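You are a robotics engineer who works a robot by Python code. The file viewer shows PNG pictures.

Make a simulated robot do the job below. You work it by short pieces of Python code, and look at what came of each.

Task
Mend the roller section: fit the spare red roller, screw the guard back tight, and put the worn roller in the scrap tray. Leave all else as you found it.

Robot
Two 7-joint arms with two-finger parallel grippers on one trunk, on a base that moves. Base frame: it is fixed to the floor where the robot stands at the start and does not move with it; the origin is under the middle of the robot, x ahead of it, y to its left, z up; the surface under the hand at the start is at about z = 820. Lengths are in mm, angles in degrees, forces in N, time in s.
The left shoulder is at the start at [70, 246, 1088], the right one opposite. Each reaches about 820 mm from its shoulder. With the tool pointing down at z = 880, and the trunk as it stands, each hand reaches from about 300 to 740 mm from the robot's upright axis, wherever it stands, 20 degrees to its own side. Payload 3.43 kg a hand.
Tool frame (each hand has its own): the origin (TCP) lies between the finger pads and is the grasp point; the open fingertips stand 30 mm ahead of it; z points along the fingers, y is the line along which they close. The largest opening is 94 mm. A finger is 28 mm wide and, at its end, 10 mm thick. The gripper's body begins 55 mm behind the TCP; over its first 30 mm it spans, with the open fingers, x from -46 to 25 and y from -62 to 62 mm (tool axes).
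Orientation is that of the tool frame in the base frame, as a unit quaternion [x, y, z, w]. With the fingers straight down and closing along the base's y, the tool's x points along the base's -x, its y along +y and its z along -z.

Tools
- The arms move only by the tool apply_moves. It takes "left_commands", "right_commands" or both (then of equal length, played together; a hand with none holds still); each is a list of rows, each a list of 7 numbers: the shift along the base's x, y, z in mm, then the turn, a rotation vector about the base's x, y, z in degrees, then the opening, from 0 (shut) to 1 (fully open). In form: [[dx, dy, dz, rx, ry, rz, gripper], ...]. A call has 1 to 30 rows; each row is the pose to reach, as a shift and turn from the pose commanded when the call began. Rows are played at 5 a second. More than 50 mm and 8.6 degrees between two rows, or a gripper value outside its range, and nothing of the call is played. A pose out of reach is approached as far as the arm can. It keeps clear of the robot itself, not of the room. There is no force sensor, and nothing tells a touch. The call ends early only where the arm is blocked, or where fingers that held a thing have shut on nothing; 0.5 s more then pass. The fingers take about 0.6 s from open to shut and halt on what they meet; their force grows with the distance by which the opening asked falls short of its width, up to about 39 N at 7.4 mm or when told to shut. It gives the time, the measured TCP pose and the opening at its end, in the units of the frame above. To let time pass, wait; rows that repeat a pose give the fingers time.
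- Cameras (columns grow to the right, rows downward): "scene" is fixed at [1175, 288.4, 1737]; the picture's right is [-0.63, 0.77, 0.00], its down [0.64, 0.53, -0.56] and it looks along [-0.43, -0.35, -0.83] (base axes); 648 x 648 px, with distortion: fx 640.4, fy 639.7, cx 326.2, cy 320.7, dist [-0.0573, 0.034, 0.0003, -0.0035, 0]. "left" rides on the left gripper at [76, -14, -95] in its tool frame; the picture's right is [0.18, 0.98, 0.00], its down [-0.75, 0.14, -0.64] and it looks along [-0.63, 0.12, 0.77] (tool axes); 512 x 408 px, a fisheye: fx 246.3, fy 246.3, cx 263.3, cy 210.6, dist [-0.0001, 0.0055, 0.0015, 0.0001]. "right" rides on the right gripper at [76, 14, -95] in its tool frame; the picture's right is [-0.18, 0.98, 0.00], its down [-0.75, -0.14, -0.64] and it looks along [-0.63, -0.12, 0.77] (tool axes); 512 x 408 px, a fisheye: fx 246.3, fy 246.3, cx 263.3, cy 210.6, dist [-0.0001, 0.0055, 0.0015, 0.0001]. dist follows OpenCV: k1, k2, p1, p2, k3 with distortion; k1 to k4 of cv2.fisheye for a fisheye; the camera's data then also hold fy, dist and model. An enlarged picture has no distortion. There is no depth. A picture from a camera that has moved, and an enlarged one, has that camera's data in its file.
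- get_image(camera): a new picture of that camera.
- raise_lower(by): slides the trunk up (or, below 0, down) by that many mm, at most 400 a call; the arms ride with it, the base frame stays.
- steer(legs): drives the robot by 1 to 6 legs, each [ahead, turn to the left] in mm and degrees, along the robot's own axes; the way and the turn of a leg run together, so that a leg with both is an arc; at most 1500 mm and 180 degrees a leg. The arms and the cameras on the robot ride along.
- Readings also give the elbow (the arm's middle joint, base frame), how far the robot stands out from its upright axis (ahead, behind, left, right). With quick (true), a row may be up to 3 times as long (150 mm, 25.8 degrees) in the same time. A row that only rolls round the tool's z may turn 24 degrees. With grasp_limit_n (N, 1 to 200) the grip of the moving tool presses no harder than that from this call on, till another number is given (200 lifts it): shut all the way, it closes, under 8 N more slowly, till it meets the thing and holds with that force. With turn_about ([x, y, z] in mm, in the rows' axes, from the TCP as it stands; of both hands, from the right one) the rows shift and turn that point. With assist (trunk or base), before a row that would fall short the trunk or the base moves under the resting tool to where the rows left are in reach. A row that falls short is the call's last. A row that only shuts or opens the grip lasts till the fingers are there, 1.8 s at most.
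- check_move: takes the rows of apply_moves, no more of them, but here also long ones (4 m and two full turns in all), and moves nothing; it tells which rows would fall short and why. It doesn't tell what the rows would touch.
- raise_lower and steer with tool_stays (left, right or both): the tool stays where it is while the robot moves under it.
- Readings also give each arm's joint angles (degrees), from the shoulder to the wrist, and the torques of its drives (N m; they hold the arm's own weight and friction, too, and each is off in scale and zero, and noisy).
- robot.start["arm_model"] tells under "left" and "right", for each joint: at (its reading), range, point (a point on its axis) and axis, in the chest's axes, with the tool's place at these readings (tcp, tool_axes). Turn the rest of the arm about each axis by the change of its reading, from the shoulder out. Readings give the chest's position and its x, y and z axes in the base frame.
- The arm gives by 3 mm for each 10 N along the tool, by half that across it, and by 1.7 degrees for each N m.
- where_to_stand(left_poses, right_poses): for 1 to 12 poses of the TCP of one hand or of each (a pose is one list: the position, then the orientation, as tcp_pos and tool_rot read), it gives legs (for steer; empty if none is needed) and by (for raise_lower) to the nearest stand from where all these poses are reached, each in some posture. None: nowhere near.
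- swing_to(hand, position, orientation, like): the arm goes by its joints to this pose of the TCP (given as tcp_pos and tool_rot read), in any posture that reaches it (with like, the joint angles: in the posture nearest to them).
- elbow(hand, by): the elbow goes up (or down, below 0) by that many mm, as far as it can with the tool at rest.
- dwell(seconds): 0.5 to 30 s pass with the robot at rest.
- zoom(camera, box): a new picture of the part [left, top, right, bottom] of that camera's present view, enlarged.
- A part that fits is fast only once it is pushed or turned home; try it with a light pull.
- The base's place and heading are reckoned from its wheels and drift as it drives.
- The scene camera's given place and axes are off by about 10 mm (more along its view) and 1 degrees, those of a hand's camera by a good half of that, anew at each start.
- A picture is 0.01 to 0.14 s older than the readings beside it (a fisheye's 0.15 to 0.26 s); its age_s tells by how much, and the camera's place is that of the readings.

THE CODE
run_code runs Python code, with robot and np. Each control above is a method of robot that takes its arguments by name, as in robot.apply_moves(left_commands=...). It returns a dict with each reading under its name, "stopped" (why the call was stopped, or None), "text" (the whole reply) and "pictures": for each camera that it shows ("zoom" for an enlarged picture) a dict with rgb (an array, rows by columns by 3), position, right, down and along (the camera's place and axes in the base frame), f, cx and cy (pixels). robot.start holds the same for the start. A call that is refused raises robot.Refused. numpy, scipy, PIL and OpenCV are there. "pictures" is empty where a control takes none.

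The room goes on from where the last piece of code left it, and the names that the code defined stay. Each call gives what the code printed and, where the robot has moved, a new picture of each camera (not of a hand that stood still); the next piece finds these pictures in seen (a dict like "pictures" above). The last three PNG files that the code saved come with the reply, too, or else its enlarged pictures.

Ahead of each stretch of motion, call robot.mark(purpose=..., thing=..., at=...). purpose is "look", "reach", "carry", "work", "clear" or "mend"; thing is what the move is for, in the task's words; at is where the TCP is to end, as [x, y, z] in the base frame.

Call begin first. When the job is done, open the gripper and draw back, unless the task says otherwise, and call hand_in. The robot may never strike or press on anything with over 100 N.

Request:
begin()

```text
The code runs in /workdir/runs/start0.
t: 0.0
left_tcp_pos: [600.2, 69.0, 1105.2]
left_tool_rot: [0.0, 1.0, 0.0, -0.001]
left_gripper_width: 94.1
left_joint angles: [135.7, -8.0, 23.8, 47.6, 23.4, -107.6, 57.3]
left_joint torques: [15.39, 5.61, 0.71, -8.76, 0.12, -0.04, -0.24]
left_elbow: [288.8, 193.1, 1273.7]
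right_tcp_pos: [496.2, -340.4, 1084.6]
right_tool_rot: [-0.001, 1.0, 0.0, 0.0]
right_gripper_width: 94.2
right_joint angles: [164.2, 4.9, -10.6, 93.1, 22.2, -83.5, 13.1]
right_joint torques: [10.77, -2.11, -0.03, -6.11, 0.01, -0.09, -0.01]
right_elbow: [175.5, -278.0, 1356.1]
trunk travel left (down, up): [-668.0, 172.0]
robot x, y, heading: [2.1, -1.1, 0.0]
stands out: [659.0, 272.0, 309.0, 401.0]
chest position: [0.6, 0.1, 1089.5]
chest axes: [[1.0, 0.0, -0.0002], [0.0, 1.0, 0.0001], [0.0002, -0.0001, 1.0]]
at 0 s; pictures: scene, right, left
```

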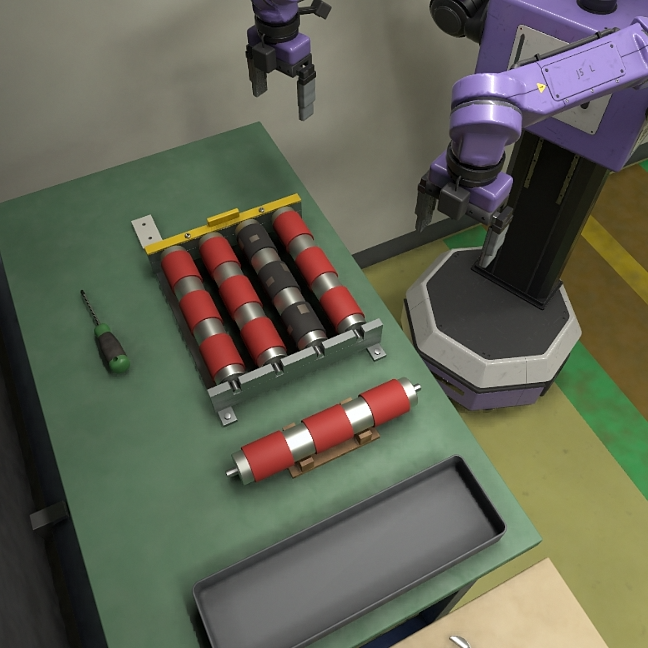

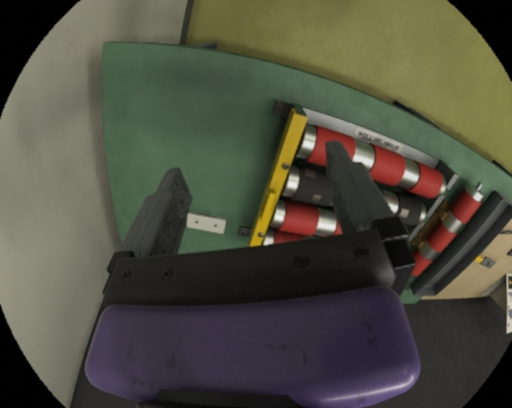

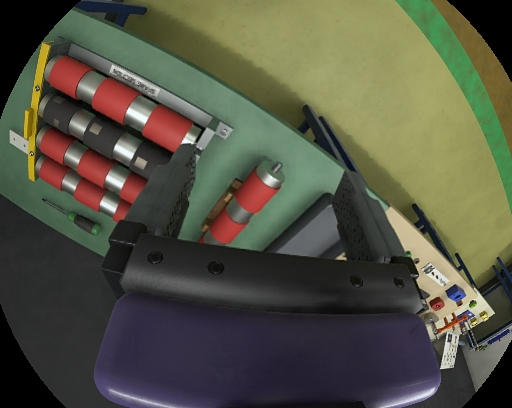

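```python
from PIL import Image
import cv2
print(robot.start.keys())
for k,p in robot.start['pictures'].items():
    print(k, {a:(b if a!='rgb' else b.shape) for a,b in p.items()})
print(robot.start['arm_model'])
z1=robot.zoom(camera='scene',box=[120,150,330,300])
z2=robot.zoom(camera='scene',box=[190,300,400,450])
z3=robot.zoom(camera='scene',box=[50,270,170,390])
print(z1['text'])
print({a:(b if a!='rgb' else b.shape) for a,b in z1['pictures']['zoom'].items()})
```

```text
dict_keys(['stopped', 'text', 't', 'left_tcp_pos', 'left_tool_rot', 'left_gripper_width', 'left_joint angles', 'left_joint torques', 'left_elbow', 'right_tcp_pos', 'right_tool_rot', 'right_gripper_width', 'right_joint angles', 'right_joint torques', 'right_elbow', 'trunk travel left (down, up)', 'robot x, y, heading', 'stands out', 'chest position', 'chest axes', 'pictures', 'arm_model'])
scene {'position': array([1175. ,  288.4, 1737. ]), 'right': array([-0.633 ,  0.7742,  0.    ]), 'down': array([ 0.6421,  0.525 , -0.5587]), 'along': array([-0.4325, -0.3536, -0.8294]), 'f': 640.4, 'cx': 326.2, 'cy': 320.7, 'fy': 639.7, 'dist': array([-0.0573,  0.034 ,  0.0003, -0.0035,  0.    ]), 'model': 'radial', 'age_s': 0.112, 'rgb': (648, 648, 3)}
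right {'position': array([ 421.1, -326.7, 1176.3]), 'right': array([1.834e-01, 9.830e-01, 3.000e-04]), 'down': array([ 0.7532, -0.1408,  0.6426]), 'along': array([ 0.6318, -0.1177, -0.7662]), 'f': 246.3, 'cx': 263.3, 'cy': 210.6, 'fy': 246.3, 'dist': array([-0.0001,  0.0055,  0.0015,  0.0001]), 'model': 'fisheye', 'age_s': 0.206, 'rgb': (408, 512, 3)}
left {'position': array([ 522.1,   53.3, 1199.4]), 'right': array([-0.1832,  0.9831,  0.0018]), 'down': array([0.7538, 0.1393, 0.6421]), 'along': array([ 0.631 ,  0.119 , -0.7666]), 'f': 246.3, 'cx': 263.3, 'cy': 210.6, 'fy': 246.3, 'dist': array([-0.0001,  0.0055,  0.0015,  0.0001]), 'model': 'fisheye', 'age_s': 0.25, 'rgb': (408, 512, 3)}
{'left': {'at': [135.73, -8.02, 23.82, 47.59, 23.37, -107.62, 57.27], 'range': [[-66.0, 170.0], [-23.0, 147.0], [-147.0, 147.0], [2.0, 144.0], [-164.0, 164.0], [-164.0, 164.0], [-172.0, 172.0]], 'point': [[69.8, 177.2, 0.1], [69.8, 246.4, 0.1], [129.9, 234.3, 61.7], [288.2, 194.1, 185.3], [389.6, 157.4, 211.9], [599.0, 68.8, 206.7], [599.0, 68.8, 151.7]], 'axis': [[0.0, -1.0, 0.0001], [-0.7162, 0.0001, 0.6979], [-0.6911, 0.1395, -0.7092], [0.3783, 0.9059, -0.1905], [-0.9208, 0.3894, 0.0229], [-0.7287, -0.4681, 0.4999], [-0.0003, 0.0, 1.0]], 'slides': [False, False, False, False, False, False, False], 'tcp': [599.0, 68.8, 16.7], 'tool_axes': [[-1.0, 0.0001, -0.0003], [0.0001, 1.0, 0.0], [0.0003, 0.0, -1.0]]}, 'right': {'at': [164.17, 4.93, -10.64, 93.1, 22.17, -83.48, 13.1], 'range': [[-66.0, 170.0], [-23.0, 147.0], [-147.0, 147.0], [2.0, 144.0], [-164.0, 164.0], [-164.0, 164.0], [-172.0, 172.0]], 'point': [[69.8, -177.0, 0.1], [69.8, -246.2, 0.1], [93.4, -253.6, 83.4], [176.4, -276.5, 269.2], [285.0, -298.5, 261.3], [495.4, -339.2, 185.2], [495.4, -339.2, 130.2]], 'axis': [[0.0, -1.0, 0.0001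], [0.9621, 0.0, -0.2727], [0.2717, -0.0858, 0.9586], [0.2007, 0.9792, 0.0308], [0.9251, -0.1791, -0.3347], [0.1965, -0.8435, -0.4999], [0.0006, -0.0001, -1.0]], 'slides': [False, False, False, False, False, False, False], 'tcp': [495.5, -339.2, -4.8], 'tool_axes': [[-1.0, 0.0, -0.0006], [0.0, 1.0, -0.0001], [0.0006, -0.0001, -1.0]]}}
3.07 times; it has an f, cx and cy of its own
{'position': array([1175. ,  288.4, 1737. ]), 'right': array([-0.633 ,  0.7742,  0.    ]), 'down': array([ 0.6421,  0.525 , -0.5587]), 'along': array([-0.4325, -0.3536, -0.8294]), 'f': 1964.0, 'cx': 635.6, 'cy': 619.6, 'age_s': 0.112, 'rgb': (648, 648, 3)}
at 0 s; pictures: 002_zoom.png, 003_zoom.png, 004_zoom.png
```

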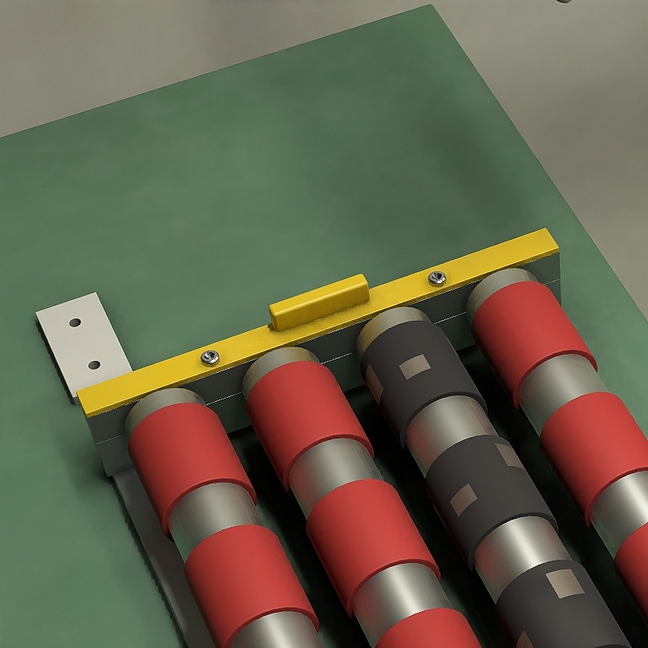

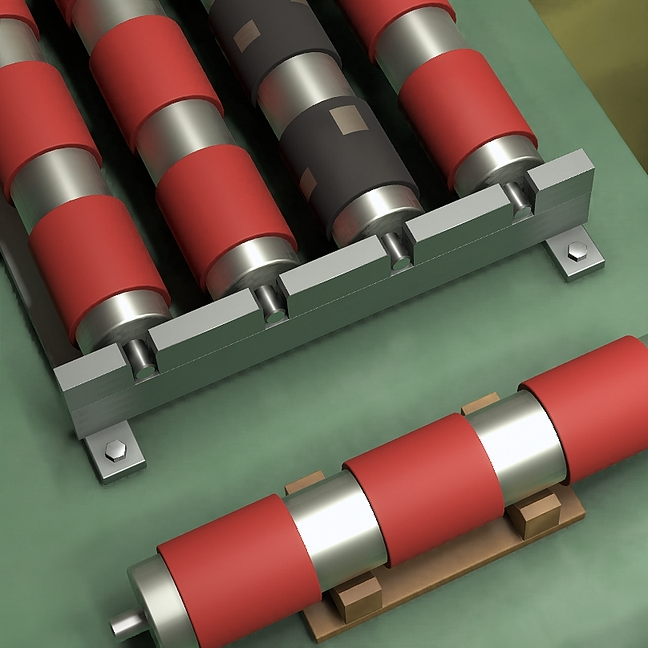

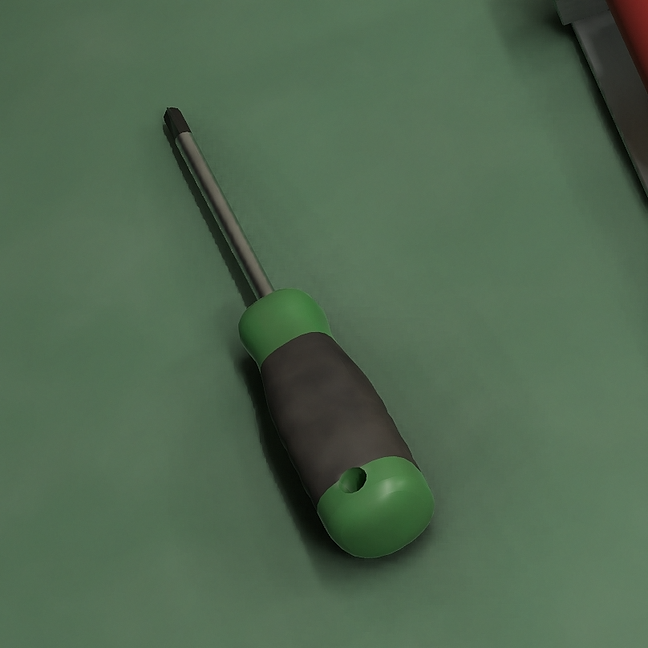

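```python
z4=robot.zoom(camera='scene',box=[165,185,273,293])
z5=robot.zoom(camera='right',box=[170,90,340,260])
z6=robot.zoom(camera='left',box=[0,30,170,200])
```

```text
at 0 s; pictures: 005_zoom.png, 006_zoom.png, 007_zoom.png
```

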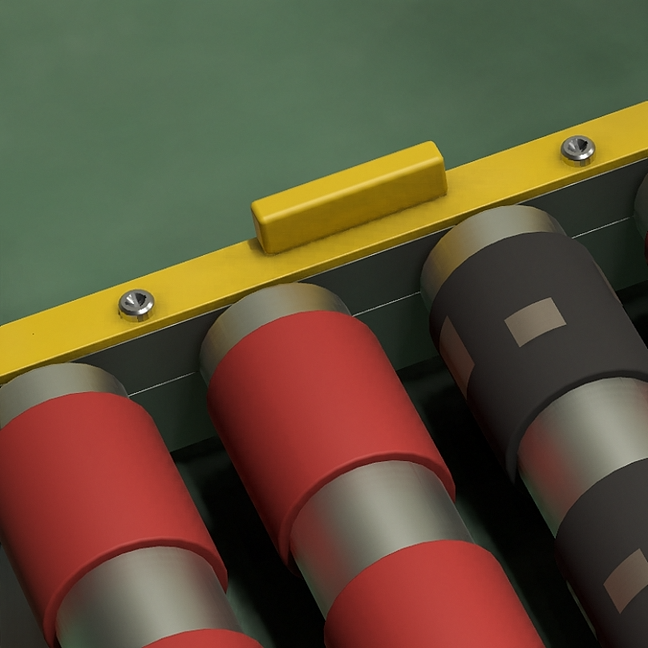

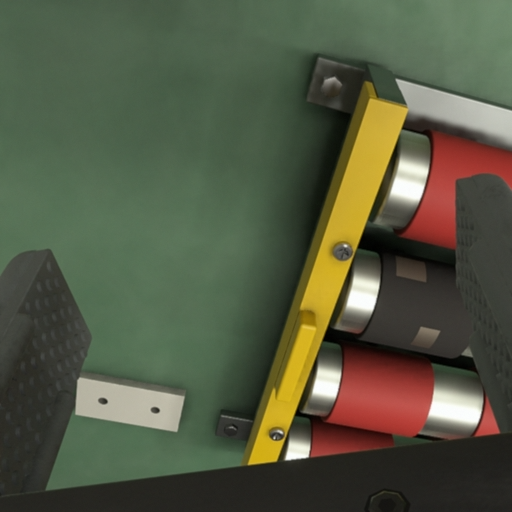

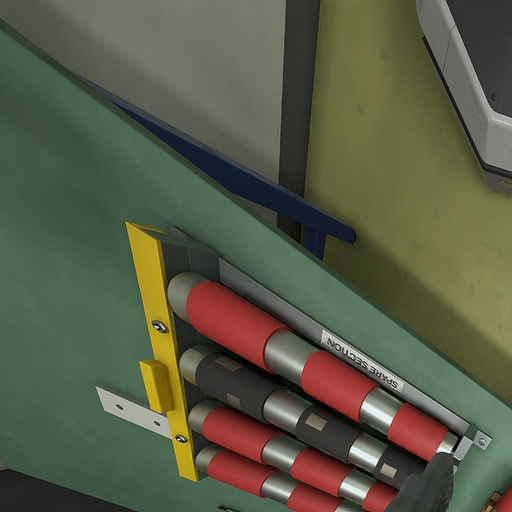

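```python
z7=robot.zoom(camera='right',box=[270,151,300,181])
z8=robot.zoom(camera='right',box=[180,190,270,260])
z9=robot.zoom(camera='right',box=[265,90,325,150])
for z in (z5,z6,z7,z8,z9):
    print(z['text'],{a:(b if a!='rgb' else b.shape) for a,b in z['pictures']['zoom'].items()})
```

```text
2.64 times; it has an f, cx and cy of its own {'position': array([ 421.1, -326.7, 1176.3]), 'right': array([1.834e-01, 9.830e-01, 3.000e-04]), 'down': array([ 0.7532, -0.1408,  0.6426]), 'along': array([ 0.6318, -0.1177, -0.7662]), 'f': 650.3, 'cx': 283.2, 'cy': 369.3, 'age_s': 0.206, 'rgb': (512, 512, 3)}
0.99 times; it has an f, cx and cy of its own {'position': array([ 522.1,   53.3, 1199.4]), 'right': array([-0.1832,  0.9831,  0.0018]), 'down': array([0.7538, 0.1393, 0.6421]), 'along': array([ 0.631 ,  0.119 , -0.7666]), 'f': 243.9, 'cx': 522.9, 'cy': 522.9, 'age_s': 0.25, 'rgb': (512, 512, 3)}
7.75 times; it has an f, cx and cy of its own {'position': array([ 421.1, -326.7, 1176.3]), 'right': array([1.834e-01, 9.830e-01, 3.000e-04]), 'down': array([ 0.7532, -0.1408,  0.6426]), 'along': array([ 0.6318, -0.1177, -0.7662]), 'f': 1910.0, 'cx': 83.6, 'cy': 608.7, 'age_s': 0.206, 'rgb': (512, 512, 3)}
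5.41 times; it has an f, cx and cy of its own {'position': array([ 421.1, -326.7, 1176.3]), 'right': array([1.834e-01, 9.830e-01, 3.000e-04]), 'down': array([ 0.7532, -0.1408,  0.6426]), 'along': array([ 0.6318, -0.1177, -0.7662]), 'f': 1332.6, 'cx': 475.4, 'cy': 172.8, 'age_s': 0.206, 'rgb': (512, 512, 3)}
7.06 times; it has an f, cx and cy of its own {'position': array([ 421.1, -326.7, 1176.3]), 'right': array([1.834e-01, 9.830e-01, 3.000e-04]), 'down': array([ 0.7532, -0.1408,  0.6426]), 'along': array([ 0.6318, -0.1177, -0.7662]), 'f': 1739.5, 'cx': 7.2, 'cy': 948.8, 'age_s': 0.206, 'rgb': (512, 512, 3)}
at 0 s; pictures: 008_zoom.png, 009_zoom.png, 010_zoom.png
```

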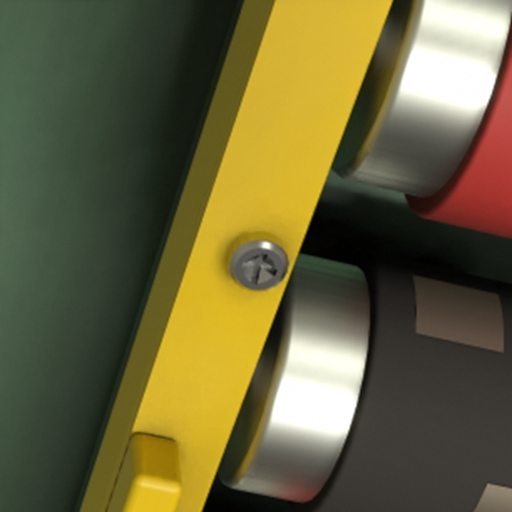

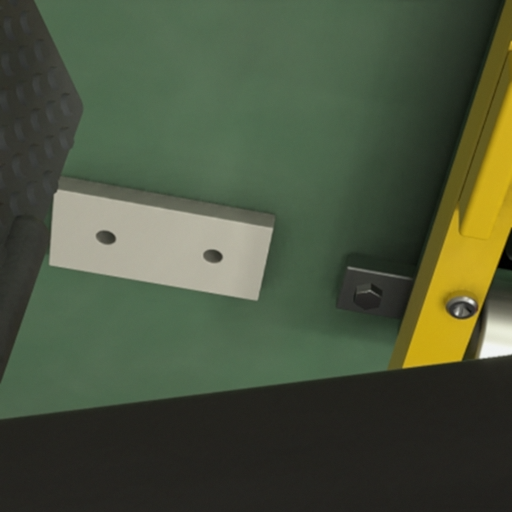

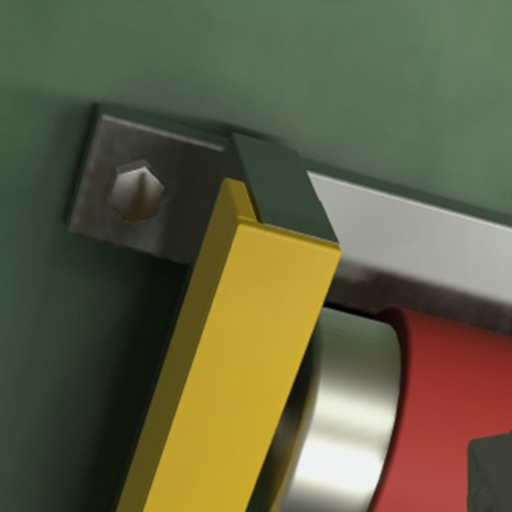

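```python
from scipy.spatial.transform import Rotation as Rot
from scipy.optimize import least_squares
np.set_printoptions(precision=2,suppress=True,linewidth=160)
def P(z): return z['pictures']['zoom'] if 'pictures' in z else z
def camR(p): return np.stack([p['right'],p['down'],p['along']],1)
def ray_cam(p,u,v):
    p=P(p)
    f=p['f']; fy=p.get('fy',f)
    K=np.array([[f,0,p['cx']],[0,fy,p['cy']],[0,0,1.]])
    m=p.get('model')
    pt=np.array([[[u,v]]],float)
    if m=='fisheye': q=cv2.fisheye.undistortPoints(pt,K,np.array(p['dist'],float))[0,0]
    elif m=='radial': q=cv2.undistortPoints(pt,K,np.array(p['dist'],float))[0,0]
    else: q=np.array([(u-p['cx'])/f,(v-p['cy'])/fy])
    d=np.array([q[0],q[1],1.]); return d/np.linalg.norm(d)
def ray(p,u,v):
    p=P(p); return np.array(p['position'],float), camR(p)@ray_cam(p,u,v)
def onz(p,u,v,z):
    o,d=ray(p,u,v); return o+d*(z-o[2])/d[2]
def tri(obs):
    A=np.zeros((3,3));b=np.zeros(3);rs=[ray(*o) for o in obs]
    for o,d in rs:
        M=np.eye(3)-np.outer(d,d);A+=M;b+=M@o
    x=np.linalg.solve(A,b)
    return x,np.array([np.linalg.norm(np.cross(x-o,d)) for o,d in rs])
def proj(p,X):
    p=P(p); X=np.atleast_2d(np.array(X,float))
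    c=(X-p['position'])@camR(p)
    f=p['f']; fy=p.get('fy',f); K=np.array([[f,0,p['cx']],[0,fy,p['cy']],[0,0,1.]])
    m=p.get('model')
    if m=='fisheye': r=cv2.fisheye.projectPoints(c[None],np.zeros(3),np.zeros(3),K,np.array(p['dist'],float))[0][0]
    elif m=='radial': r=cv2.projectPoints(c,np.zeros(3),np.zeros(3),K,np.array(p['dist'],float))[0][:,0]
    else: r=np.stack([c[:,0]/c[:,2]*f+p['cx'],c[:,1]/c[:,2]*fy+p['cy']],1)
    return r
print('screwA',tri([(z4,578,146),(z7,259,267),(z6,160,326)]))
print('screwB',tri([(z4,136,301),(z8,462,308),(z6,181,438)]))
print('hole1',tri([(z1,75,322),(z8,105.5,237),(z6,119.5,407)]))
print('hole2',tri([(z1,94,365),(z8,213,256),(z6,155,421)]))
print('guard near inner',tri([(z1,559,249),(z9,338,250),(z6,160,242)]))
print('guard near outer',tri([(z1,546,228),(z9,240,222),(z6,126,222)]))
print('guard far inner',tri([(z1,85,414),(z6,197,481)]))
S=robot.start['pictures']
print('table corner',tri([(z1,432,4),(S['right'],104,42)]))
print('sd tip',tri([(z3,171,110),(S['left'],42,199)]))
print('sd end',tri([(z3,385,535),(S['left'],101,231)]))
print('foot bolt',tri([(z2,578,249),(S['left'],224,130)]))
```

```text
screwA (array([ 601.8 , -330.05,  864.59]), array([5.08, 2.73, 3.94]))
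screwB (array([ 734.85, -391.44,  864.74]), array([3.6 , 1.69, 2.45]))
hole1 (array([ 736.47, -531.2 ,  800.9 ]), array([1.99, 1.46, 0.85]))
hole2 (array([ 752.44, -494.28,  800.83]), array([2.47, 2.31, 2.42]))
guard near inner (array([ 532.94, -290.59,  859.31]), array([5.88, 2.88, 4.42]))
guard near outer (array([ 524.83, -307.87,  861.24]), array([5.72, 3.31, 3.7 ]))
guard far inner (array([ 810.13, -419.75,  860.8 ]), array([2.37, 2.37]))
table corner (array([ 340.97, -586.08,  776.49]), array([3.29, 3.29]))
sd tip (array([ 919.11, -495.9 ,  802.79]), array([1.81, 1.81]))
sd end (array([ 986.08, -297.84,  815.59]), array([6.47, 6.47]))
foot bolt (array([683.51,   8.45, 810.72]), array([8.48, 8.48]))
at 0 s; pictures: none, as the robot has not moved
```

```python
th=np.radians(-25); U=np.array([np.cos(th),np.sin(th),0]); V=np.array([-np.sin(th),np.cos(th),0]); Z=np.array([0,0,1.])
def uv(X): X=np.array(X); return np.array([X@U,X@V,X[2]])
sc=S['scene']
for n,(a,b,z) in dict(corner1=(260,122,795),corner2=(541,541,795),wall1=(360,268,0),wall2=(445,243,0),tray1=(459,455,825),tray2=(507,533,825),tray3=(193,585,825),spare1=(228,473,835),spare2=(421,386,835),worn1=(321,350,845),base=(404,300,200)).items():
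    X=onz(sc,a,b,z); print(n,X,uv(X))
za=robot.zoom(camera='scene',box=[380,380,648,648])
zb=robot.zoom(camera='left',box=[220,60,420,260])
zc=robot.zoom(camera='right',box=[120,0,320,120])
```

```text
corner1 [ 358.77 -571.31  795.  ] [ 566.6  -366.16  795.  ]
corner2 [785.   374.56 795.  ] [553.15 671.22 795.  ]
wall1 [  24.33 -500.94    0.  ] [ 233.76 -443.73    0.  ]
wall2 [-259.9  -335.18    0.  ] [ -93.89 -413.62    0.  ]
tray1 [761.88 210.49 825.  ] [601.55 512.75 825.  ]
tray2 [817.92 328.17 825.  ] [602.59 643.09 825.  ]
tray3 [1147.17   33.73  825.  ] [1025.44  515.39  825.  ]
spare1 [1004.53  -36.77  835.  ] [925.96 391.21 835.  ]
spare2 [706.17 100.34 835.  ] [597.6  389.38 835.  ]
worn1 [759.82 -61.97 845.  ] [714.82 264.95 845.  ]
base [ 170.16 -235.16  200.  ] [ 253.6  -141.22  200.  ]
at 0 s; pictures: 011_zoom.png, 012_zoom.png, 013_zoom.png
```

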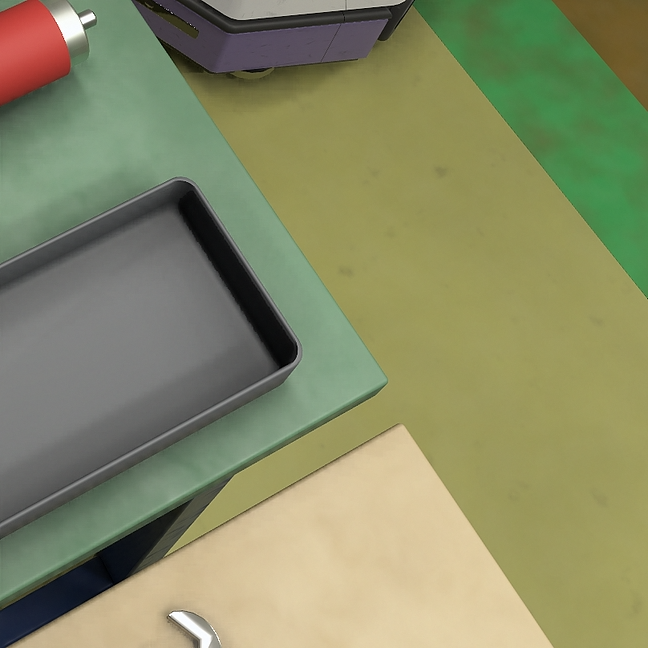

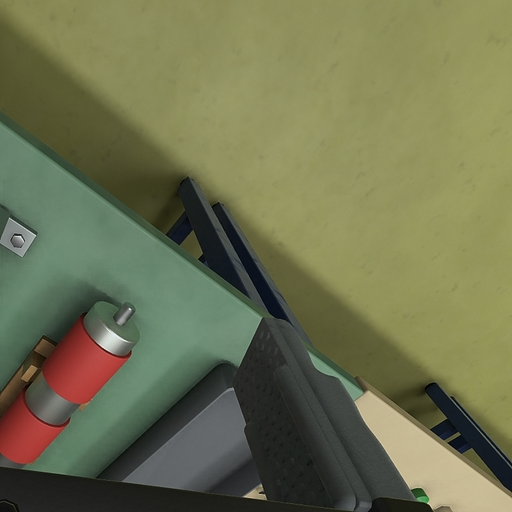

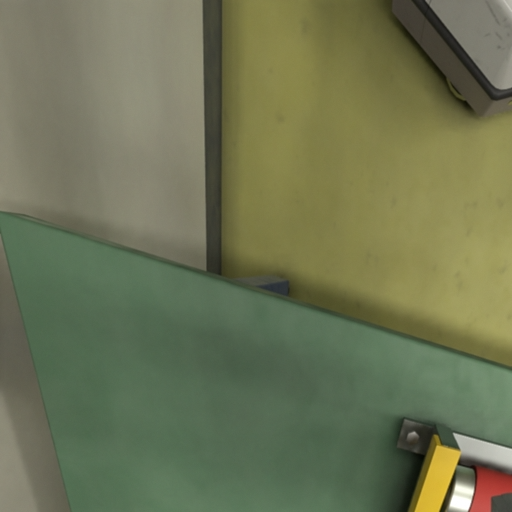

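```python
AM=robot.start['arm_model']
def fk(hand,q,allp=False):
    m=AM[hand]; R=np.eye(3); t=np.zeros(3); pts=[]
    for i in range(7):
        a=np.array(m['axis'][i]);a=a/np.linalg.norm(a); p=np.array(m['point'][i])
        pts.append(R@p+t)
        Ri=cv2.Rodrigues(a*np.radians(q[i]-m['at'][i]))[0]
        t=R@(p-Ri@p)+t; R=R@Ri
    pos=R@np.array(m['tcp'])+t; Rt=R@np.array(m['tool_axes']).T
    return (pos,Rt,np.array(pts)) if allp else (pos,Rt)
def ik(hand,pos,R,q0,w=0.02):
    rg=np.array(AM[hand]['range']); q0=np.clip(np.array(q0,float),rg[:,0]+.01,rg[:,1]-.01)
    def f(q):
        p,Rt=fk(hand,q); return np.r_[p-pos,3*np.degrees(Rot.from_matrix(Rt@R.T).as_rotvec()),w*(q-q0)]
    r=least_squares(f,q0,bounds=(rg[:,0],rg[:,1])); return r.x,np.linalg.norm(r.fun[:6])
def Rz(a): return Rot.from_euler('z',a,degrees=True).as_matrix()
def Rx(a): return Rot.from_euler('x',a,degrees=True).as_matrix()
def Ry(a): return Rot.from_euler('y',a,degrees=True).as_matrix()
DOWN=np.diag([-1.,1,-1])
for n,(a,b,z) in dict(col1=(474,266,290),col2=(545,306,290),col3=(561,283,290)).items(): print(n,onz(sc,a,b,z))
print('leg L',uv(onz(zb,188,180,0)),'leg R',uv(onz(z6,355,237,0)),uv(onz(zc,289,285,0)),'wall',uv(onz(zc,222,200,0)),uv(onz(zc,222,10,0)))
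zd=robot.zoom(camera='scene',box=[330,0,648,420])
ze=robot.zoom(camera='left',box=[30,170,120,260])
```

```text
col1 [  -0.32 -117.11  290.  ]
col2 [ -5.16 113.64 290.  ]
col3 [-107.32  110.72  290.  ]
leg L [590.5  636.89   0.  ] leg R [ 600.6 -288.7    0. ] [ 593.22 -312.38    0.  ] wall [ 492.75 -457.79    0.  ] [ 262.19 -459.42    0.  ]
at 0 s; pictures: 014_zoom.png, 015_zoom.png
```

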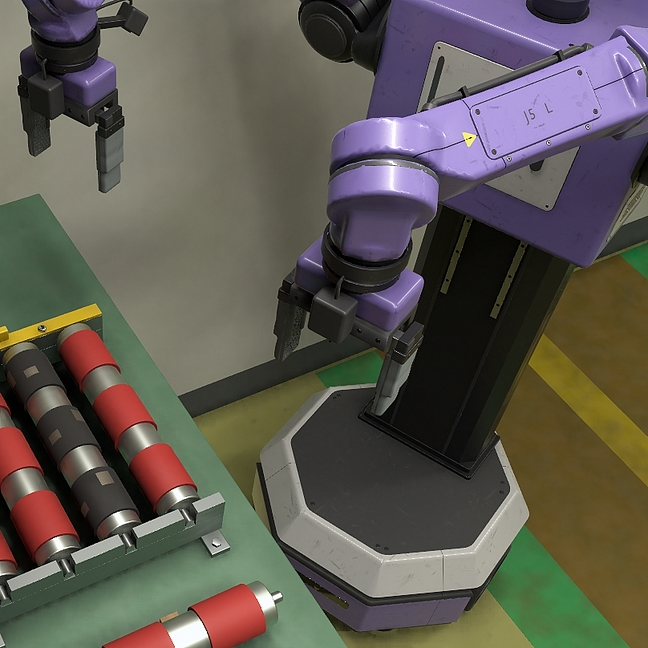

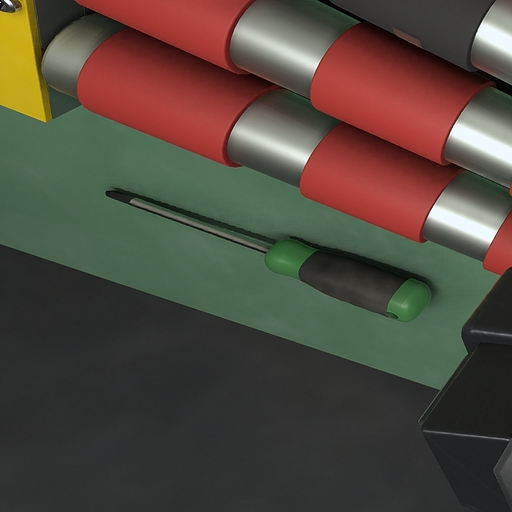

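```python
o,d=ray(zd,588,267)
for y in (150,170,190): print('chest corner',o+d*(y-o[1])/d[1])
def key(stand,h,zc):
    Rb=Rz(h); ob=np.array([stand[0],stand[1],zc])
    L=dict(sd=((1030,60,820),90),sA=((685,-44,890),-30),sB=((831,-44,890),-30),blk=((891,-170,830),-30),blk2=((891,-130,830),-30),guard=((758,-48,890),0),gd=((715,-125,835),0),worn=((722,110,850),-90),tray=((810,580,830),0),spare=((760,390,840),0))
    Rr=dict(sA=((685,-44,1040),0),sB=((831,-44,1040),0),blk=((891,-170,985),0))
    for hand,D in (('left',L),('right',Rr)):
        for n,(p,a) in D.items():
            q,e=ik(hand,Rb.T@(np.array(p)-ob),Rb.T@Rz(a)@DOWN,AM[hand]['at'])
            el=Rb@fk(hand,q,True)[2][3]+ob
            print(hand,n,q.round(0),round(e,1),el.round(0))
key((400,100),0,1089); print(); key((410,100),-10,1089)
```

```text
chest corner [143.68 150.   919.71]
chest corner [ 292.71  170.   1037.82]
chest corner [ 441.75  190.   1155.92]
left sd [ 87. -23.  39.  12. -13. -93. 148.] 4.9 [ 728.  216. 1054.]
left sA [146. -23.  60. 100. -13. -54.  64.] 0.0 [ 627.  210. 1292.]
left sB [129. -23.  47.  75. -10. -68.  51.] 0.0 [ 683.  213. 1237.]
left blk [ 80. -23.  90.  47. -75. -88.  67.] 52.6 [ 721.  206. 1044.]
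left blk2 [ 80. -23.  90.  45. -71. -95.  67.] 28.1 [ 721.  206. 1046.]
left guard [138. -23.  53.  89. -11. -60.  88.] 0.0 [ 656.  211. 1267.]
left gd [ 89. -23.  80.  74. -59. -96. 126.] 0.1 [ 725.  206. 1079.]
left worn [128.   9.  53. 124. -52. -57.  18.] 0.0 [ 709.  369. 1253.]
left tray [153.  38. -21. 107. -26. -43.   4.] 0.0 [ 594.  535. 1273.]
left spare [155.  13.  -5. 134. -20. -25.  21.] 0.0 [ 615.  414. 1332.]
right sA [170.  44.  46. 139. -13. -87.  90.] 0.0 [ 529. -331. 1306.]
right sB [170.   4.  19. 112.  11. -71.  42.] 0.0 [ 548. -158. 1369.]
right blk [158.  -1.  -4. 104.  20. -63.  12.] 0.0 [ 604. -144. 1347.]

left sd [113. -22.  -2.  55.  31. -67. 131.] 0.0 [ 759.  181. 1167.]
left sA [158. -23.  53. 110.   4. -46.  54.] 0.0 [ 610.  178. 1321.]
left sB [141. -21.  36.  89.   4. -57.  43.] 0.0 [ 683.  181. 1280.]
left blk [  81.  -23.   89.   37.  -67. -100.   71.] 10.6 [ 745.  148. 1051.]
left blk2 [103. -23.  49.  48. -25. -80.  60.] 0.0 [ 750.  154. 1129.]
left guard [150. -23.  44. 100.   5. -51.  77.] 0.0 [ 643.  175. 1303.]
left gd [121. -23.  58.  86. -33. -63. 113.] 0.0 [ 723.  157. 1208.]
left worn [132.  18.  49. 134. -58. -55.  28.] 0.0 [ 754.  360. 1261.]
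left tray [166.  38. -44. 115. -21. -36.  -8.] 0.0 [ 628.  509. 1293.]
left spare [163.  15. -22. 144. -21. -18.  14.] 0.0 [ 644.  396. 1345.]
right sA [170.  29.  48. 133.  -8. -77.  74.] 0.0 [ 480. -283. 1347.]
right sB [170. -14.  20. 104.  31. -74.  28.] 0.0 [ 524.  -90. 1359.]
right blk [153.  -7.   5.  96.  23. -67.  13.] 0.0 [ 595. -144. 1332.]
at 0 s; pictures: none, as the robot has not moved
```

```python
for st,h,zc in (((400,70),-10,1130),((390,60),-10,1130),((390,70),-15,1130)):
    print(st,h,zc); key(st,h,zc)
    Rb=Rz(h); ob=np.array([st[0],st[1],zc])
    for yaw in (-30,-60,-80):
        zt=Rz(yaw)@[1,0,0]; xt=np.array([0,0,-1.]); Rt=np.stack([xt,np.cross(zt,xt),zt],1)
        q,e=ik('left',Rb.T@(np.array([930,20,1030])-ob),Rb.T@Rt,[113,-22,-2,55,31,-67,131]); print('ho',yaw,q.round(0),round(e,1))
    q,e=ik('right',Rb.T@(np.array([940,5,1090])-ob),DOWN,AM['right']['at']); print('hoR',q.round(0),round(e,1))
```

```text
(400, 70) -10 1130
left sd [108. -19.  -4.  54.  29. -63. 127.] 0.0 [ 762.  163. 1185.]
left sA [153. -23.  49. 115.  -4. -37.  53.] 0.0 [ 622.  145. 1350.]
left sB [137. -19.  32.  93.  -1. -49.  39.] 0.0 [ 689.  156. 1310.]
left blk [ 84. -23.  72.  34. -53. -91.  64.] 0.3 [ 736.  120. 1093.]
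left blk2 [105. -23.  38.  53. -18. -69.  52.] 0.0 [ 742.  128. 1174.]
left guard [146. -23.  39. 105.   1. -42.  73.] 0.0 [ 649.  144. 1333.]
left gd [121. -23.  51.  90. -35. -53. 109.] 0.0 [ 716.  128. 1246.]
left worn [125.  23.  43. 135. -71. -54.  31.] 0.0 [ 762.  352. 1270.]
left tray [158.  45. -42. 106. -21. -34. -11.] 0.0 [ 639.  501. 1298.]
left spare [153.  20. -25. 138. -26. -12.  10.] 0.0 [ 676.  386. 1355.]
right sA [170.  14.  45. 132.  -5. -62.  65.] 0.0 [ 486. -248. 1408.]
right sB [165. -19.  22. 102.  32. -68.  28.] 0.0 [ 538. -100. 1385.]
right blk [148. -11.   6.  95.  24. -61.  13.] 0.0 [ 608. -158. 1356.]
ho -30 [ 130.   16.   34.  128. -160.  -89.  172.] 0.1
ho -60 [132.  28.  25. 122. -71.  61. -27.] 0.1
ho -80 [ 120.   41.   36.  110. -115.   46.    9.] 0.0
hoR [144. -23.  18.  61.  34. -92.  54.] 0.0
(390, 60) -10 1130
left sd [106. -17.  -4.  51.  28. -64. 127.] 0.0 [ 758.  161. 1179.]
left sA [154. -23.  47. 116.   0. -36.  48.] 0.0 [ 609.  137. 1353.]
left sB [137. -18.  31.  93.  -1. -49.  38.] 0.0 [ 685.  153. 1309.]
left blk [ 88. -23.  61.  35. -42. -86.  60.] 0.1 [ 730.  111. 1108.]
left blk2 [106. -23.  34.  54. -14. -67.  49.] 0.0 [ 732.  119. 1179.]
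left guard [147. -23.  37. 105.   4. -41.  68.] 0.0 [ 638.  135. 1335.]
left gd [123. -23.  48.  92. -32. -50. 105.] 0.0 [ 702.  120. 1255.]
left worn [126.  25.  41. 134. -71. -54.  27.] 0.0 [ 749.  353. 1270.]
left tray [157.  47. -40. 103. -20. -37. -12.] 0.0 [ 632.  495. 1292.]
left spare [153.  22. -26. 135. -26. -14.  10.] 0.0 [ 665.  385. 1352.]
right sA [170.  11.  45. 129.  -2. -62.  62.] 0.0 [ 480. -239. 1410.]
right sB [163. -20.  22.  99.  32. -69.  29.] 0.0 [ 536. -104. 1379.]
right blk [147. -12.   7.  92.  25. -63.  15.] 0.0 [ 604. -163. 1350.]
ho -30 [ 130.   18.   33.  127. -163.  -87.  172.] 0.1
ho -60 [130.  32.  26. 120. -73.  57. -25.] 0.1
ho -80 [ 121.   40.   34.  108. -117.   49.   11.] 0.0
hoR [140. -23.  20.  55.  32. -95.  58.] 0.0
(390, 70) -15 1130
left sd [110. -15.  -7.  60.  31. -60. 123.] 0.0 [ 767.  150. 1198.]
left sA [155. -22.  44. 118.   2. -34.  48.] 0.0 [ 614.  133. 1357.]
left sB [138. -15.  29.  97.  -1. -47.  39.] 0.0 [ 694.  150. 1318.]
left blk [100. -23.  37.  44. -16. -74.  54.] 0.0 [ 738.   98. 1154.]
left blk2 [112. -23.  26.  60.  -4. -61.  45.] 0.0 [ 733.  104. 1202.]
left guard [149. -23.  34. 108.  10. -40.  66.] 0.0 [ 637.  126. 1341.]
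left gd [127. -23.  44.  94. -26. -46. 102.] 0.0 [ 699.  105. 1269.]
left worn [127.  29.  39. 138. -73. -54.  33.] 0.0 [ 770.  351. 1269.]
left tray [163.  46. -51. 106. -17. -33. -17.] 0.0 [ 649.  489. 1300.]
left spare [156.  23. -33. 139. -27. -11.   7.] 0.0 [ 680.  382. 1356.]
right sA [170.   6.  45. 126.   2. -61.  55.] 0.0 [ 460. -214. 1412.]
right sB [161. -22.  24.  94.  33. -71.  28.] 0.0 [ 531.  -98. 1371.]
right blk [144. -15.   9.  85.  26. -66.  15.] 0.0 [ 597. -158. 1337.]
ho -30 [ 132.   22.   30.  131. -160.  -91.  172.] 0.1
ho -60 [134.  35.  20. 124. -72.  60. -28.] 0.1
ho -80 [ 124.   48.   32.  113. -116.   46.    8.] 0.0
hoR [ 133.  -23.   30.   46.   24. -100.   68.] 0.1
at 0 s; pictures: none, as the robot has not moved
```

```python
from scipy.spatial.transform import Slerp
LOG=[]; CMD={}; last=robot.start
def rd(r,h): return np.array(r[h+'_tcp_pos'],float),Rot.from_quat(r[h+'_tool_rot']).as_matrix()
def sync(r,hands=('left','right')):
    for h in hands:
        p,R=rd(r,h); CMD[h]=[p,R,CMD[h][2] if h in CMD else 1.0]
sync(robot.start)
def rv(R): return np.degrees(Rot.from_matrix(R).as_rotvec())
def RV(v): return Rot.from_rotvec(np.radians(v)).as_matrix()
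def path(h,wps,step=40,astep=7.5,n=None,blend=0.12):
    # wps: list of (pos,R,grip); smooth path with rounded corners and eased ends
    pts=[tuple(CMD[h])]
    for w in wps:
        w=list(w)+[None]*(3-len(w)); pts.append(tuple(pts[-1][i] if w[i] is None else w[i] for i in range(3)))
    L=[0]
    for a,b in zip(pts[:-1],pts[1:]):
        L.append(L[-1]+max(np.linalg.norm(np.array(b[0])-a[0])/step,np.linalg.norm(rv(b[1]@a[1].T))/astep,0.05))
    L=np.array(L); T=L[-1]
    if n is None: n=int(np.ceil(T+min(T,2.0)))
    sl=Slerp(L,Rot.from_matrix([p[1] for p in pts])); Pp=np.array([p[0] for p in pts],float); G=[p[2] for p in pts]
    ra=min(2.0,n/2); tt=np.linspace(0,n,n*20+1); vel=np.minimum(1,np.minimum(tt,n-tt)/ra); s=np.r_[0,np.cumsum((vel[1:]+vel[:-1])/2)]; s=(s/s[-1]*T)[20::20]
    out=[]
    for si in s:
        si=min(si,T); w=min(blend*T,0.8,si,T-si); ss=np.clip(si+np.linspace(-w,w,9),0,T)
        p=np.array([np.interp(ss,L,Pp[:,k]).mean() for k in range(3)])
        out.append((p,sl(ss).mean().as_matrix(),float(np.interp(si,L,G))))
    return out
def rows(h,ps):
    p0,R0,_=CMD[h]; return [[float(x) for x in np.r_[p-p0,rv(R@R0.T),g]] for p,R,g in ps]
def show(r,hands=('left','right')):
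    for h in hands:
        p,R=rd(r,h); print(h,'pos',p,'uv',uv(p),'d',p-CMD[h][0],'dR',rv(R@CMD[h][1].T),'w',r[h+'_gripper_width'],'\n   q',r[h+'_joint angles'],'tq',r[h+'_joint torques'],'elb',uv(r[h+'_elbow']).round())
    print('t',r['t'],'stopped',r['stopped'],'chest',r['chest position'],r['robot x, y, heading'])
def play(left=None,right=None,quiet=False,**kw):
    global last
    D={h:p for h,p in (('left',left),('right',right)) if p}
    n=max(len(p) for p in D.values())
    for h in D: D[h]=list(D[h])+[D[h][-1]]*(n-len(D[h]))
    for i in range(0,n,30):
        r=robot.apply_moves(**{h+'_commands':rows(h,p[i:i+30]) for h,p in D.items()},**kw); last=r
        for h,p in D.items(): CMD[h]=list(p[i:i+30][-1])
        LOG.append(({k:v for k,v in r.items() if k!='pictures'},{h:list(CMD[h]) for h in CMD}))
        if r['stopped']: print('STOPPED',r['text']); break
    if not quiet: show(r,tuple(D))
    return r
def chk(left=None,right=None):
    D={h:p for h,p in (('left',left),('right',right)) if p}
    n=max(len(p) for p in D.values())
    for h in D: D[h]=list(D[h])+[D[h][-1]]*(n-len(D[h]))
    idx=np.unique(np.linspace(0,n-1,min(n,30)).round().astype(int))
    r=robot.check_move(**{h+'_commands':rows(h,[p[i] for i in idx]) for h,p in D.items()}); print(r['text']); return r
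def W(u,v,z): return u*U+v*V+z*Z
def mark(purpose,thing,at): robot.mark(purpose=purpose,thing=thing,at=[float(x) for x in at])
mark('reach','screwdriver',[430,-190,1085])
r=play(right=path('right',[(np.array([430,-190,1085.]),DOWN)]))
print(r['pictures'].keys())
r1=r
zr1=robot.zoom(camera='right',box=[110,90,290,270])
mark('reach','screwdriver',W(995,26,1105))
r=robot.steer(legs=[[35,0],[368,-35]]); last=r; print(r['text']); sync(r)
```

```text
right pos [ 429.2 -188.7 1085.3] uv [ 468.74   10.37 1085.3 ] d [-0.8  1.3  0.3] dR [-0.11  0.    0.11] w 94.2 
   q [146.3, 46.3, 56.7, 110.0, -17.8, -108.7, 87.1] tq [10.74, -1.87, 6.06, -3.43, 0.11, 0.02, -0.02] elb [ 370. -311. 1261.]
t 3.5 stopped None chest [0.7, -0.0, 1089.6] [2.1, -1.1, 0.0]
dict_keys([])
t: 10.6
left_tcp_pos: [893.5, -321.4, 1105.1]
left_tool_rot: [0.259, 0.966, 0.0, 0.0]
left_gripper_width: 94.1
left_joint angles: [135.7, -8.0, 23.8, 47.6, 23.4, -107.6, 57.2]
left_joint torques: [15.85, 5.19, 1.12, -8.88, 0.1, -0.03, -0.2]
left_elbow: [685.7, -55.6, 1274.5]
right_tcp_pos: [615.5, -458.6, 1084.7]
right_tool_rot: [0.259, 0.966, -0.001, 0.0]
right_gripper_width: 94.2
right_joint angles: [146.3, 46.4, 56.7, 110.1, -17.8, -108.6, 87.0]
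right_joint torques: [10.25, -2.31, 6.0, -3.68, 0.02, -0.05, -0.01]
right_elbow: [294.7, -559.4, 1263.1]
trunk travel left (down, up): [-669.0, 171.0]
robot x, y, heading: [342.3, -79.2, -29.8]
stands out: [659.0, 272.0, 309.0, 516.0]
chest position: [339.9, -80.5, 1088.2]
chest axes: [[0.8657, -0.5006, -0.0001], [0.5006, 0.8657, 0.0001], [0.0001, -0.0002, 1.0]]
stopped in leg 2: the robot was blocked (the scanner: something stands in an arm's way); the commanded pose is now the measured one
at 11 s; pictures: scene, right, left, 017_zoom.png
```

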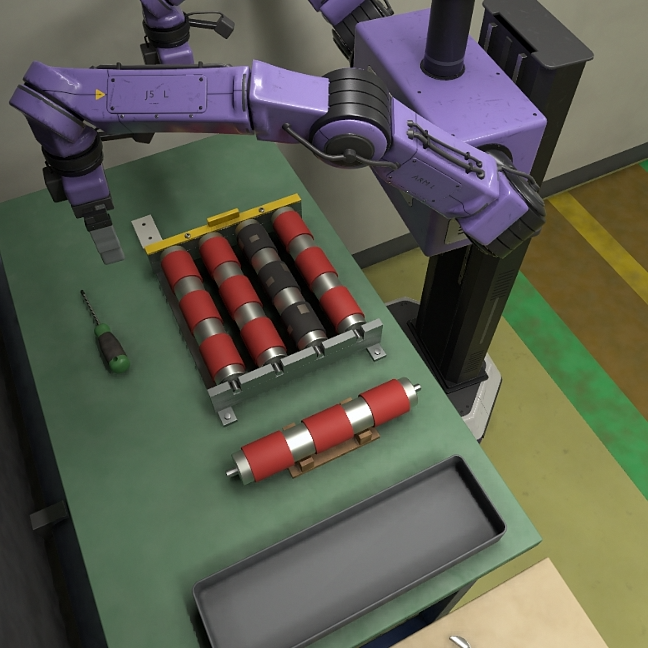

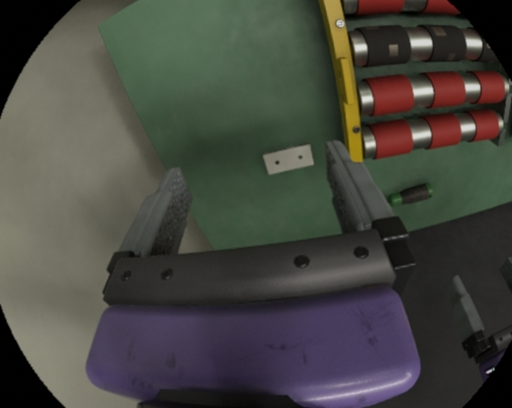

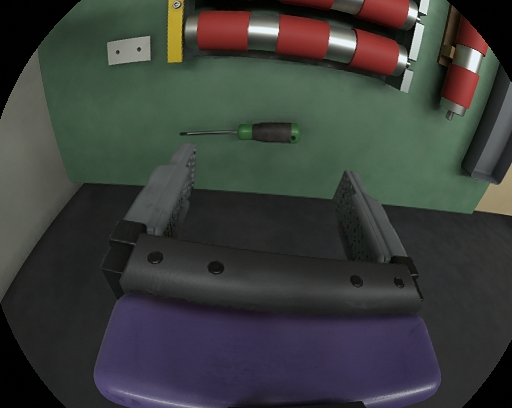

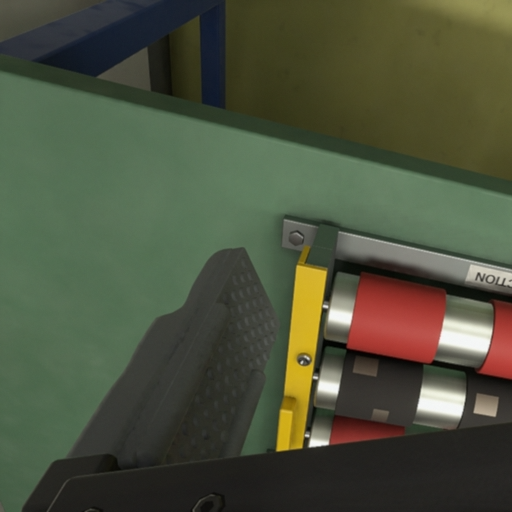

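```python
rc=robot.check_move(right_commands=[[40,40,0,0,0,0,1]]); print({k:v for k,v in rc.items()})
def jac(hand,q):
    p,R=fk(hand,q); J=np.zeros((6,7))
    for i in range(7):
        dq=np.array(q,float); dq[i]+=0.01; p2,R2=fk(hand,dq)
        J[:3,i]=(p2-p)/1000/np.radians(0.01); J[3:,i]=Rot.from_matrix(R2@R.T).as_rotvec()/np.radians(0.01)
    return J
q=np.array(AM['right']['at']); p0,R0=fk('right',q); p1,_=fk('right',r1['right_joint angles'])
for s in np.linspace(0,1,11)[1:]:
    q,e=ik('right',p0+(p1-p0)*s,R0,q)
print('min norm',q.round(),fk('right',q,True)[2][3])
rg=np.array(AM['right']['range']); mid=rg.mean(1); half=(rg[:,1]-rg[:,0])/2
def manifold(hand,q0,N=12,st=4):
    p,R=fk(hand,q0); res=[np.array(q0,float)]
    for sg in (1,-1):
        q=np.array(q0,float); prev=None
        for k in range(N):
            n=np.linalg.svd(jac(hand,q))[2][-1]
            if prev is None: n=n*np.sign(n[2])*sg
            elif n@prev<0: n=-n
            prev=n; qn=q+n*st
            if (qn<rg[:,0]).any() or (qn>rg[:,1]).any(): break
            q,e=ik(hand,p,R,qn); res=res+[q] if sg>0 else [q]+res
    return res
for q in manifold('right',r1['right_joint angles'],10,8):
    J=jac('right',q); x=(q-mid)/half
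    print(q.round(),fk('right',q,True)[2][3].round(),round((x**2).sum(),3),round((x**4).sum(),3),round(np.sqrt(np.linalg.det(J@J.T)),4))
print('wall',uv(onz(zr1,171,60,0)))
```

```text
{'stopped': None, 'text': 'every row is in reach', 'every row is in reach': '', 'pictures': {}}
min norm [170. -23.  -8. 102.  53. -94.  16.] [ 145.28 -136.84  259.02]
[168.  26.  28. 110.  -4. -88.  60.] [ 149. -362.  255.] 1.867 1.15 0.0436
[166.  30.  31. 110.  -7. -90.  65.] [ 157. -377.  245.] 1.84 1.081 0.0429
[163.  33.  35. 110. -10. -93.  69.] [ 165. -391.  234.] 1.819 1.015 0.0423
[161.  37.  39. 110. -12. -96.  73.] [ 173. -404.  222.] 1.804 0.952 0.0418
[157.  39.  43. 110. -14. -99.  76.] [ 181. -415.  210.] 1.795 0.893 0.0414
[ 154.   42.   47.  110.  -16. -102.   80.] [ 189. -424.  197.] 1.791 0.842 0.0412
[ 150.   44.   52.  110.  -17. -105.   84.] [ 197. -432.  185.] 1.793 0.798 0.041
[ 146.   46.   57.  110.  -18. -109.   87.] [ 204. -438.  172.] 1.801 0.764 0.0409
[ 142.   48.   61.  110.  -19. -112.   90.] [ 212. -444.  160.] 1.814 0.741 0.0407
[ 138.   49.   66.  110.  -19. -115.   94.] [ 219. -448.  148.] 1.833 0.731 0.0404
[ 134.   50.   71.  110.  -19. -118.   97.] [ 225. -451.  136.] 1.859 0.734 0.04
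[ 130.   51.   76.  110.  -19. -122.  100.] [ 232. -453.  125.] 1.892 0.751 0.0395
[ 125.   52.   81.  110.  -19. -125.  103.] [ 238. -455.  113.] 1.931 0.783 0.0387
[ 121.   52.   86.  110.  -19. -129.  106.] [ 244. -456.  102.] 1.979 0.831 0.0378
[ 117.   52.   91.  110.  -18. -132.  109.] [ 249. -456.   92.] 2.035 0.895 0.0367
[ 113.   52.   95.  110.  -17. -136.  113.] [ 255. -456.   81.] 2.099 0.976 0.0355
[ 109.   52.  100.  110.  -16. -139.  116.] [ 260. -455.   71.] 2.172 1.074 0.0343
[ 105.   51.  104.  110.  -15. -143.  120.] [ 265. -453.   61.] 2.254 1.191 0.0331
wall [ 780.32 -454.6     0.  ]
at 11 s; pictures: scene
```

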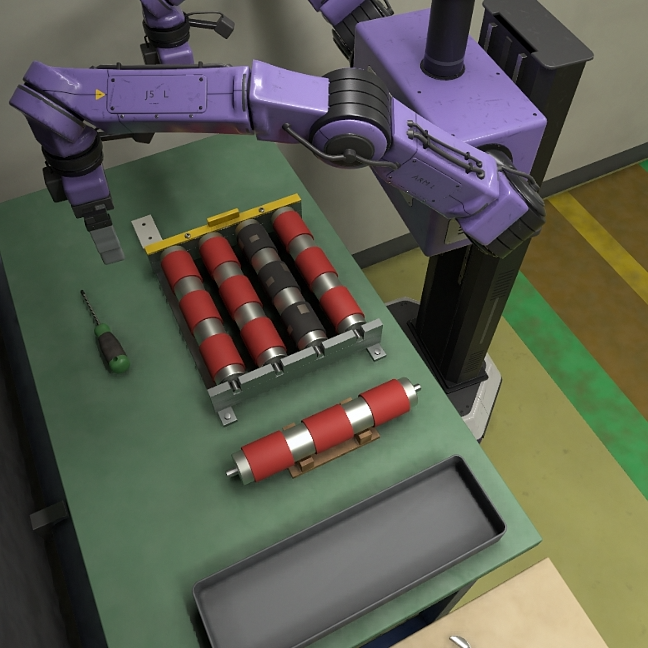

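```python
def ikm(hand,pos,R,q0,w=0.02,wl=0.15):
    q0=np.clip(np.array(q0,float),rg[:,0]+.01,rg[:,1]-.01)
    def f(q):
        p,Rt=fk(hand,q); ex=np.maximum(0,np.abs(q-mid)/half-0.8)/0.2*20
        return np.r_[3*(p-pos),9*rv(Rt@R.T),w*(q-q0),wl*ex]
    r=least_squares(f,q0,bounds=(rg[:,0],rg[:,1]),max_nfev=60); return r.x,np.linalg.norm(r.fun[:6])/3
def key2(stand,h,zc):
    Rb=Rz(h); ob=np.array([stand[0],stand[1],zc]); print('==',stand,h,zc)
    L=dict(sd=((1030,60,820),90),sA=((685,-44,890),-30),blk=((891,-170,830),-30),worn=((722,110,850),-90),tray=((810,580,830),0),spare=((760,390,840),0),spareup=((760,390,950),0))
    Rr=dict(ho=((900,-30,1090),0),sA=((685,-44,1040),0),sB=((831,-44,1040),0),blk=((891,-170,985),0),park=((900,-260,1100),0))
    for hand,D in (('left',L),('right',Rr)):
        for n,(p,a) in D.items():
            q,e=ikm(hand,Rb.T@(np.array(p)-ob),Rb.T@Rz(a)@DOWN,last[hand+'_joint angles'])
            el=Rb@fk(hand,q,True)[2][3]+ob
            print(hand,n,q.round(0),round(e,1),el.round(0))
key2((395,65),-10,1160); key2((400,85),-15,1180);key2((420,65),-8,1200)
```

```text
== (395, 65) -10 1160
left sd [101.  -8.  15.  49.  -0. -63. 138.] 0.0 [ 780.  199. 1186.]
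left sA [126.  -7.  54. 114. -50. -51.  91.] 0.0 [ 733.  194. 1312.]
left blk [ 73. -23.  89.  30. -74. -95.  63.] 1.2 [ 723.  115. 1087.]
left worn [135.   1.  30. 132. -66. -25.  19.] 0.0 [ 724.  246. 1347.]
left tray [148.  45. -38. 102. -12. -30. -21.] 0.0 [ 664.  490. 1309.]
left spare [145.  22. -24. 134. -27.  -7.   8.] 0.0 [ 699.  383. 1360.]
left spareup [157.  -8. -33. 140.  48. -35. -45.] 0.0 [ 634.  249. 1418.]
right ho [124.  11.  64.  79. -23. -98.  77.] 0.0 [ 658. -261. 1313.]
right sA [137.  30.  65. 132. -34. -80.  99.] 0.0 [ 585. -344. 1344.]
right sB [126.  21.  63. 102. -33. -87.  84.] 0.0 [ 639. -307. 1313.]
right blk [119.  31.  55.  94. -41. -85.  65.] 0.0 [ 630. -359. 1271.]
right park [ 127.   40.   59.   85.  -29. -106.   60.] 0.0 [ 589. -387. 1291.]
== (400, 85) -15 1180
left sd [102.  -7.   8.  55.   6. -56. 135.] 0.0 [ 797.  190. 1213.]
left sA [122.  -7.  52. 113. -54. -50.  97.] 0.0 [ 757.  182. 1317.]
left blk [ 78. -21.  69.  31. -57. -86.  63.] 0.0 [ 743.  115. 1118.]
left worn [126.   9.  31. 133. -82. -35.  38.] 0.0 [ 778.  269. 1330.]
left tray [149.  47. -45. 106.  -6. -23. -30.] 0.0 [ 699.  494. 1325.]
left spare [141.  23. -27. 137. -27.   2.   6.] 0.0 [ 743.  379. 1365.]
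left spareup [158.  -2. -36. 144.  44. -27. -46.] 3.7 [ 662.  279. 1439.]
right ho [121.   7.  65.  77. -26. -96.  74.] 0.0 [ 647. -247. 1321.]
right sA [133.  29.  65. 132. -39. -78.  96.] 0.0 [ 572. -336. 1351.]
right sB [122.  18.  64. 100. -36. -85.  80.] 0.0 [ 627. -294. 1321.]
right blk [115.  26.  56.  89. -42. -83.  61.] 0.0 [ 620. -339. 1278.]
right park [ 122.   34.   60.   80.  -30. -103.   55.] 0.0 [ 582. -366. 1303.]
== (420, 65) -8 1200
left sd [ 97.  -9.  19.  50.  -8. -58. 140.] 0.0 [ 799.  206. 1205.]
left sA [111.  -7.  58. 112. -65. -59. 104.] 0.0 [ 783.  201. 1288.]
left blk [ 67. -23.  90.  34. -83. -91.  64.] 6.2 [ 737.  128. 1101.]
left worn [117.  10.  36. 131. -88. -42.  40.] 0.0 [ 792.  294. 1312.]
left tray [145.  52. -33. 102. -29. -26. -10.] 0.0 [ 671.  520. 1320.]
left spare [134.  20. -20. 133. -27.   3.   6.] 0.0 [ 750.  378. 1365.]
left spareup [159.   9. -27. 142.  14. -17. -25.] 0.0 [ 658.  338. 1455.]
right ho [124.  17.  63.  91. -30. -90.  81.] 0.0 [ 688. -281. 1348.]
right sA [134.  32.  63. 140. -44. -74. 106.] 0.0 [ 632. -344. 1371.]
right sB [124.  25.  61. 111. -41. -81.  88.] 0.0 [ 673. -319. 1341.]
right blk [118.  37.  52. 103. -49. -79.  69.] 0.0 [ 655. -375. 1298.]
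right park [ 128.   48.   55.   97.  -35. -100.   62.] 0.0 [ 601. -411. 1317.]
at 11 s; pictures: none, as the robot has not moved
```

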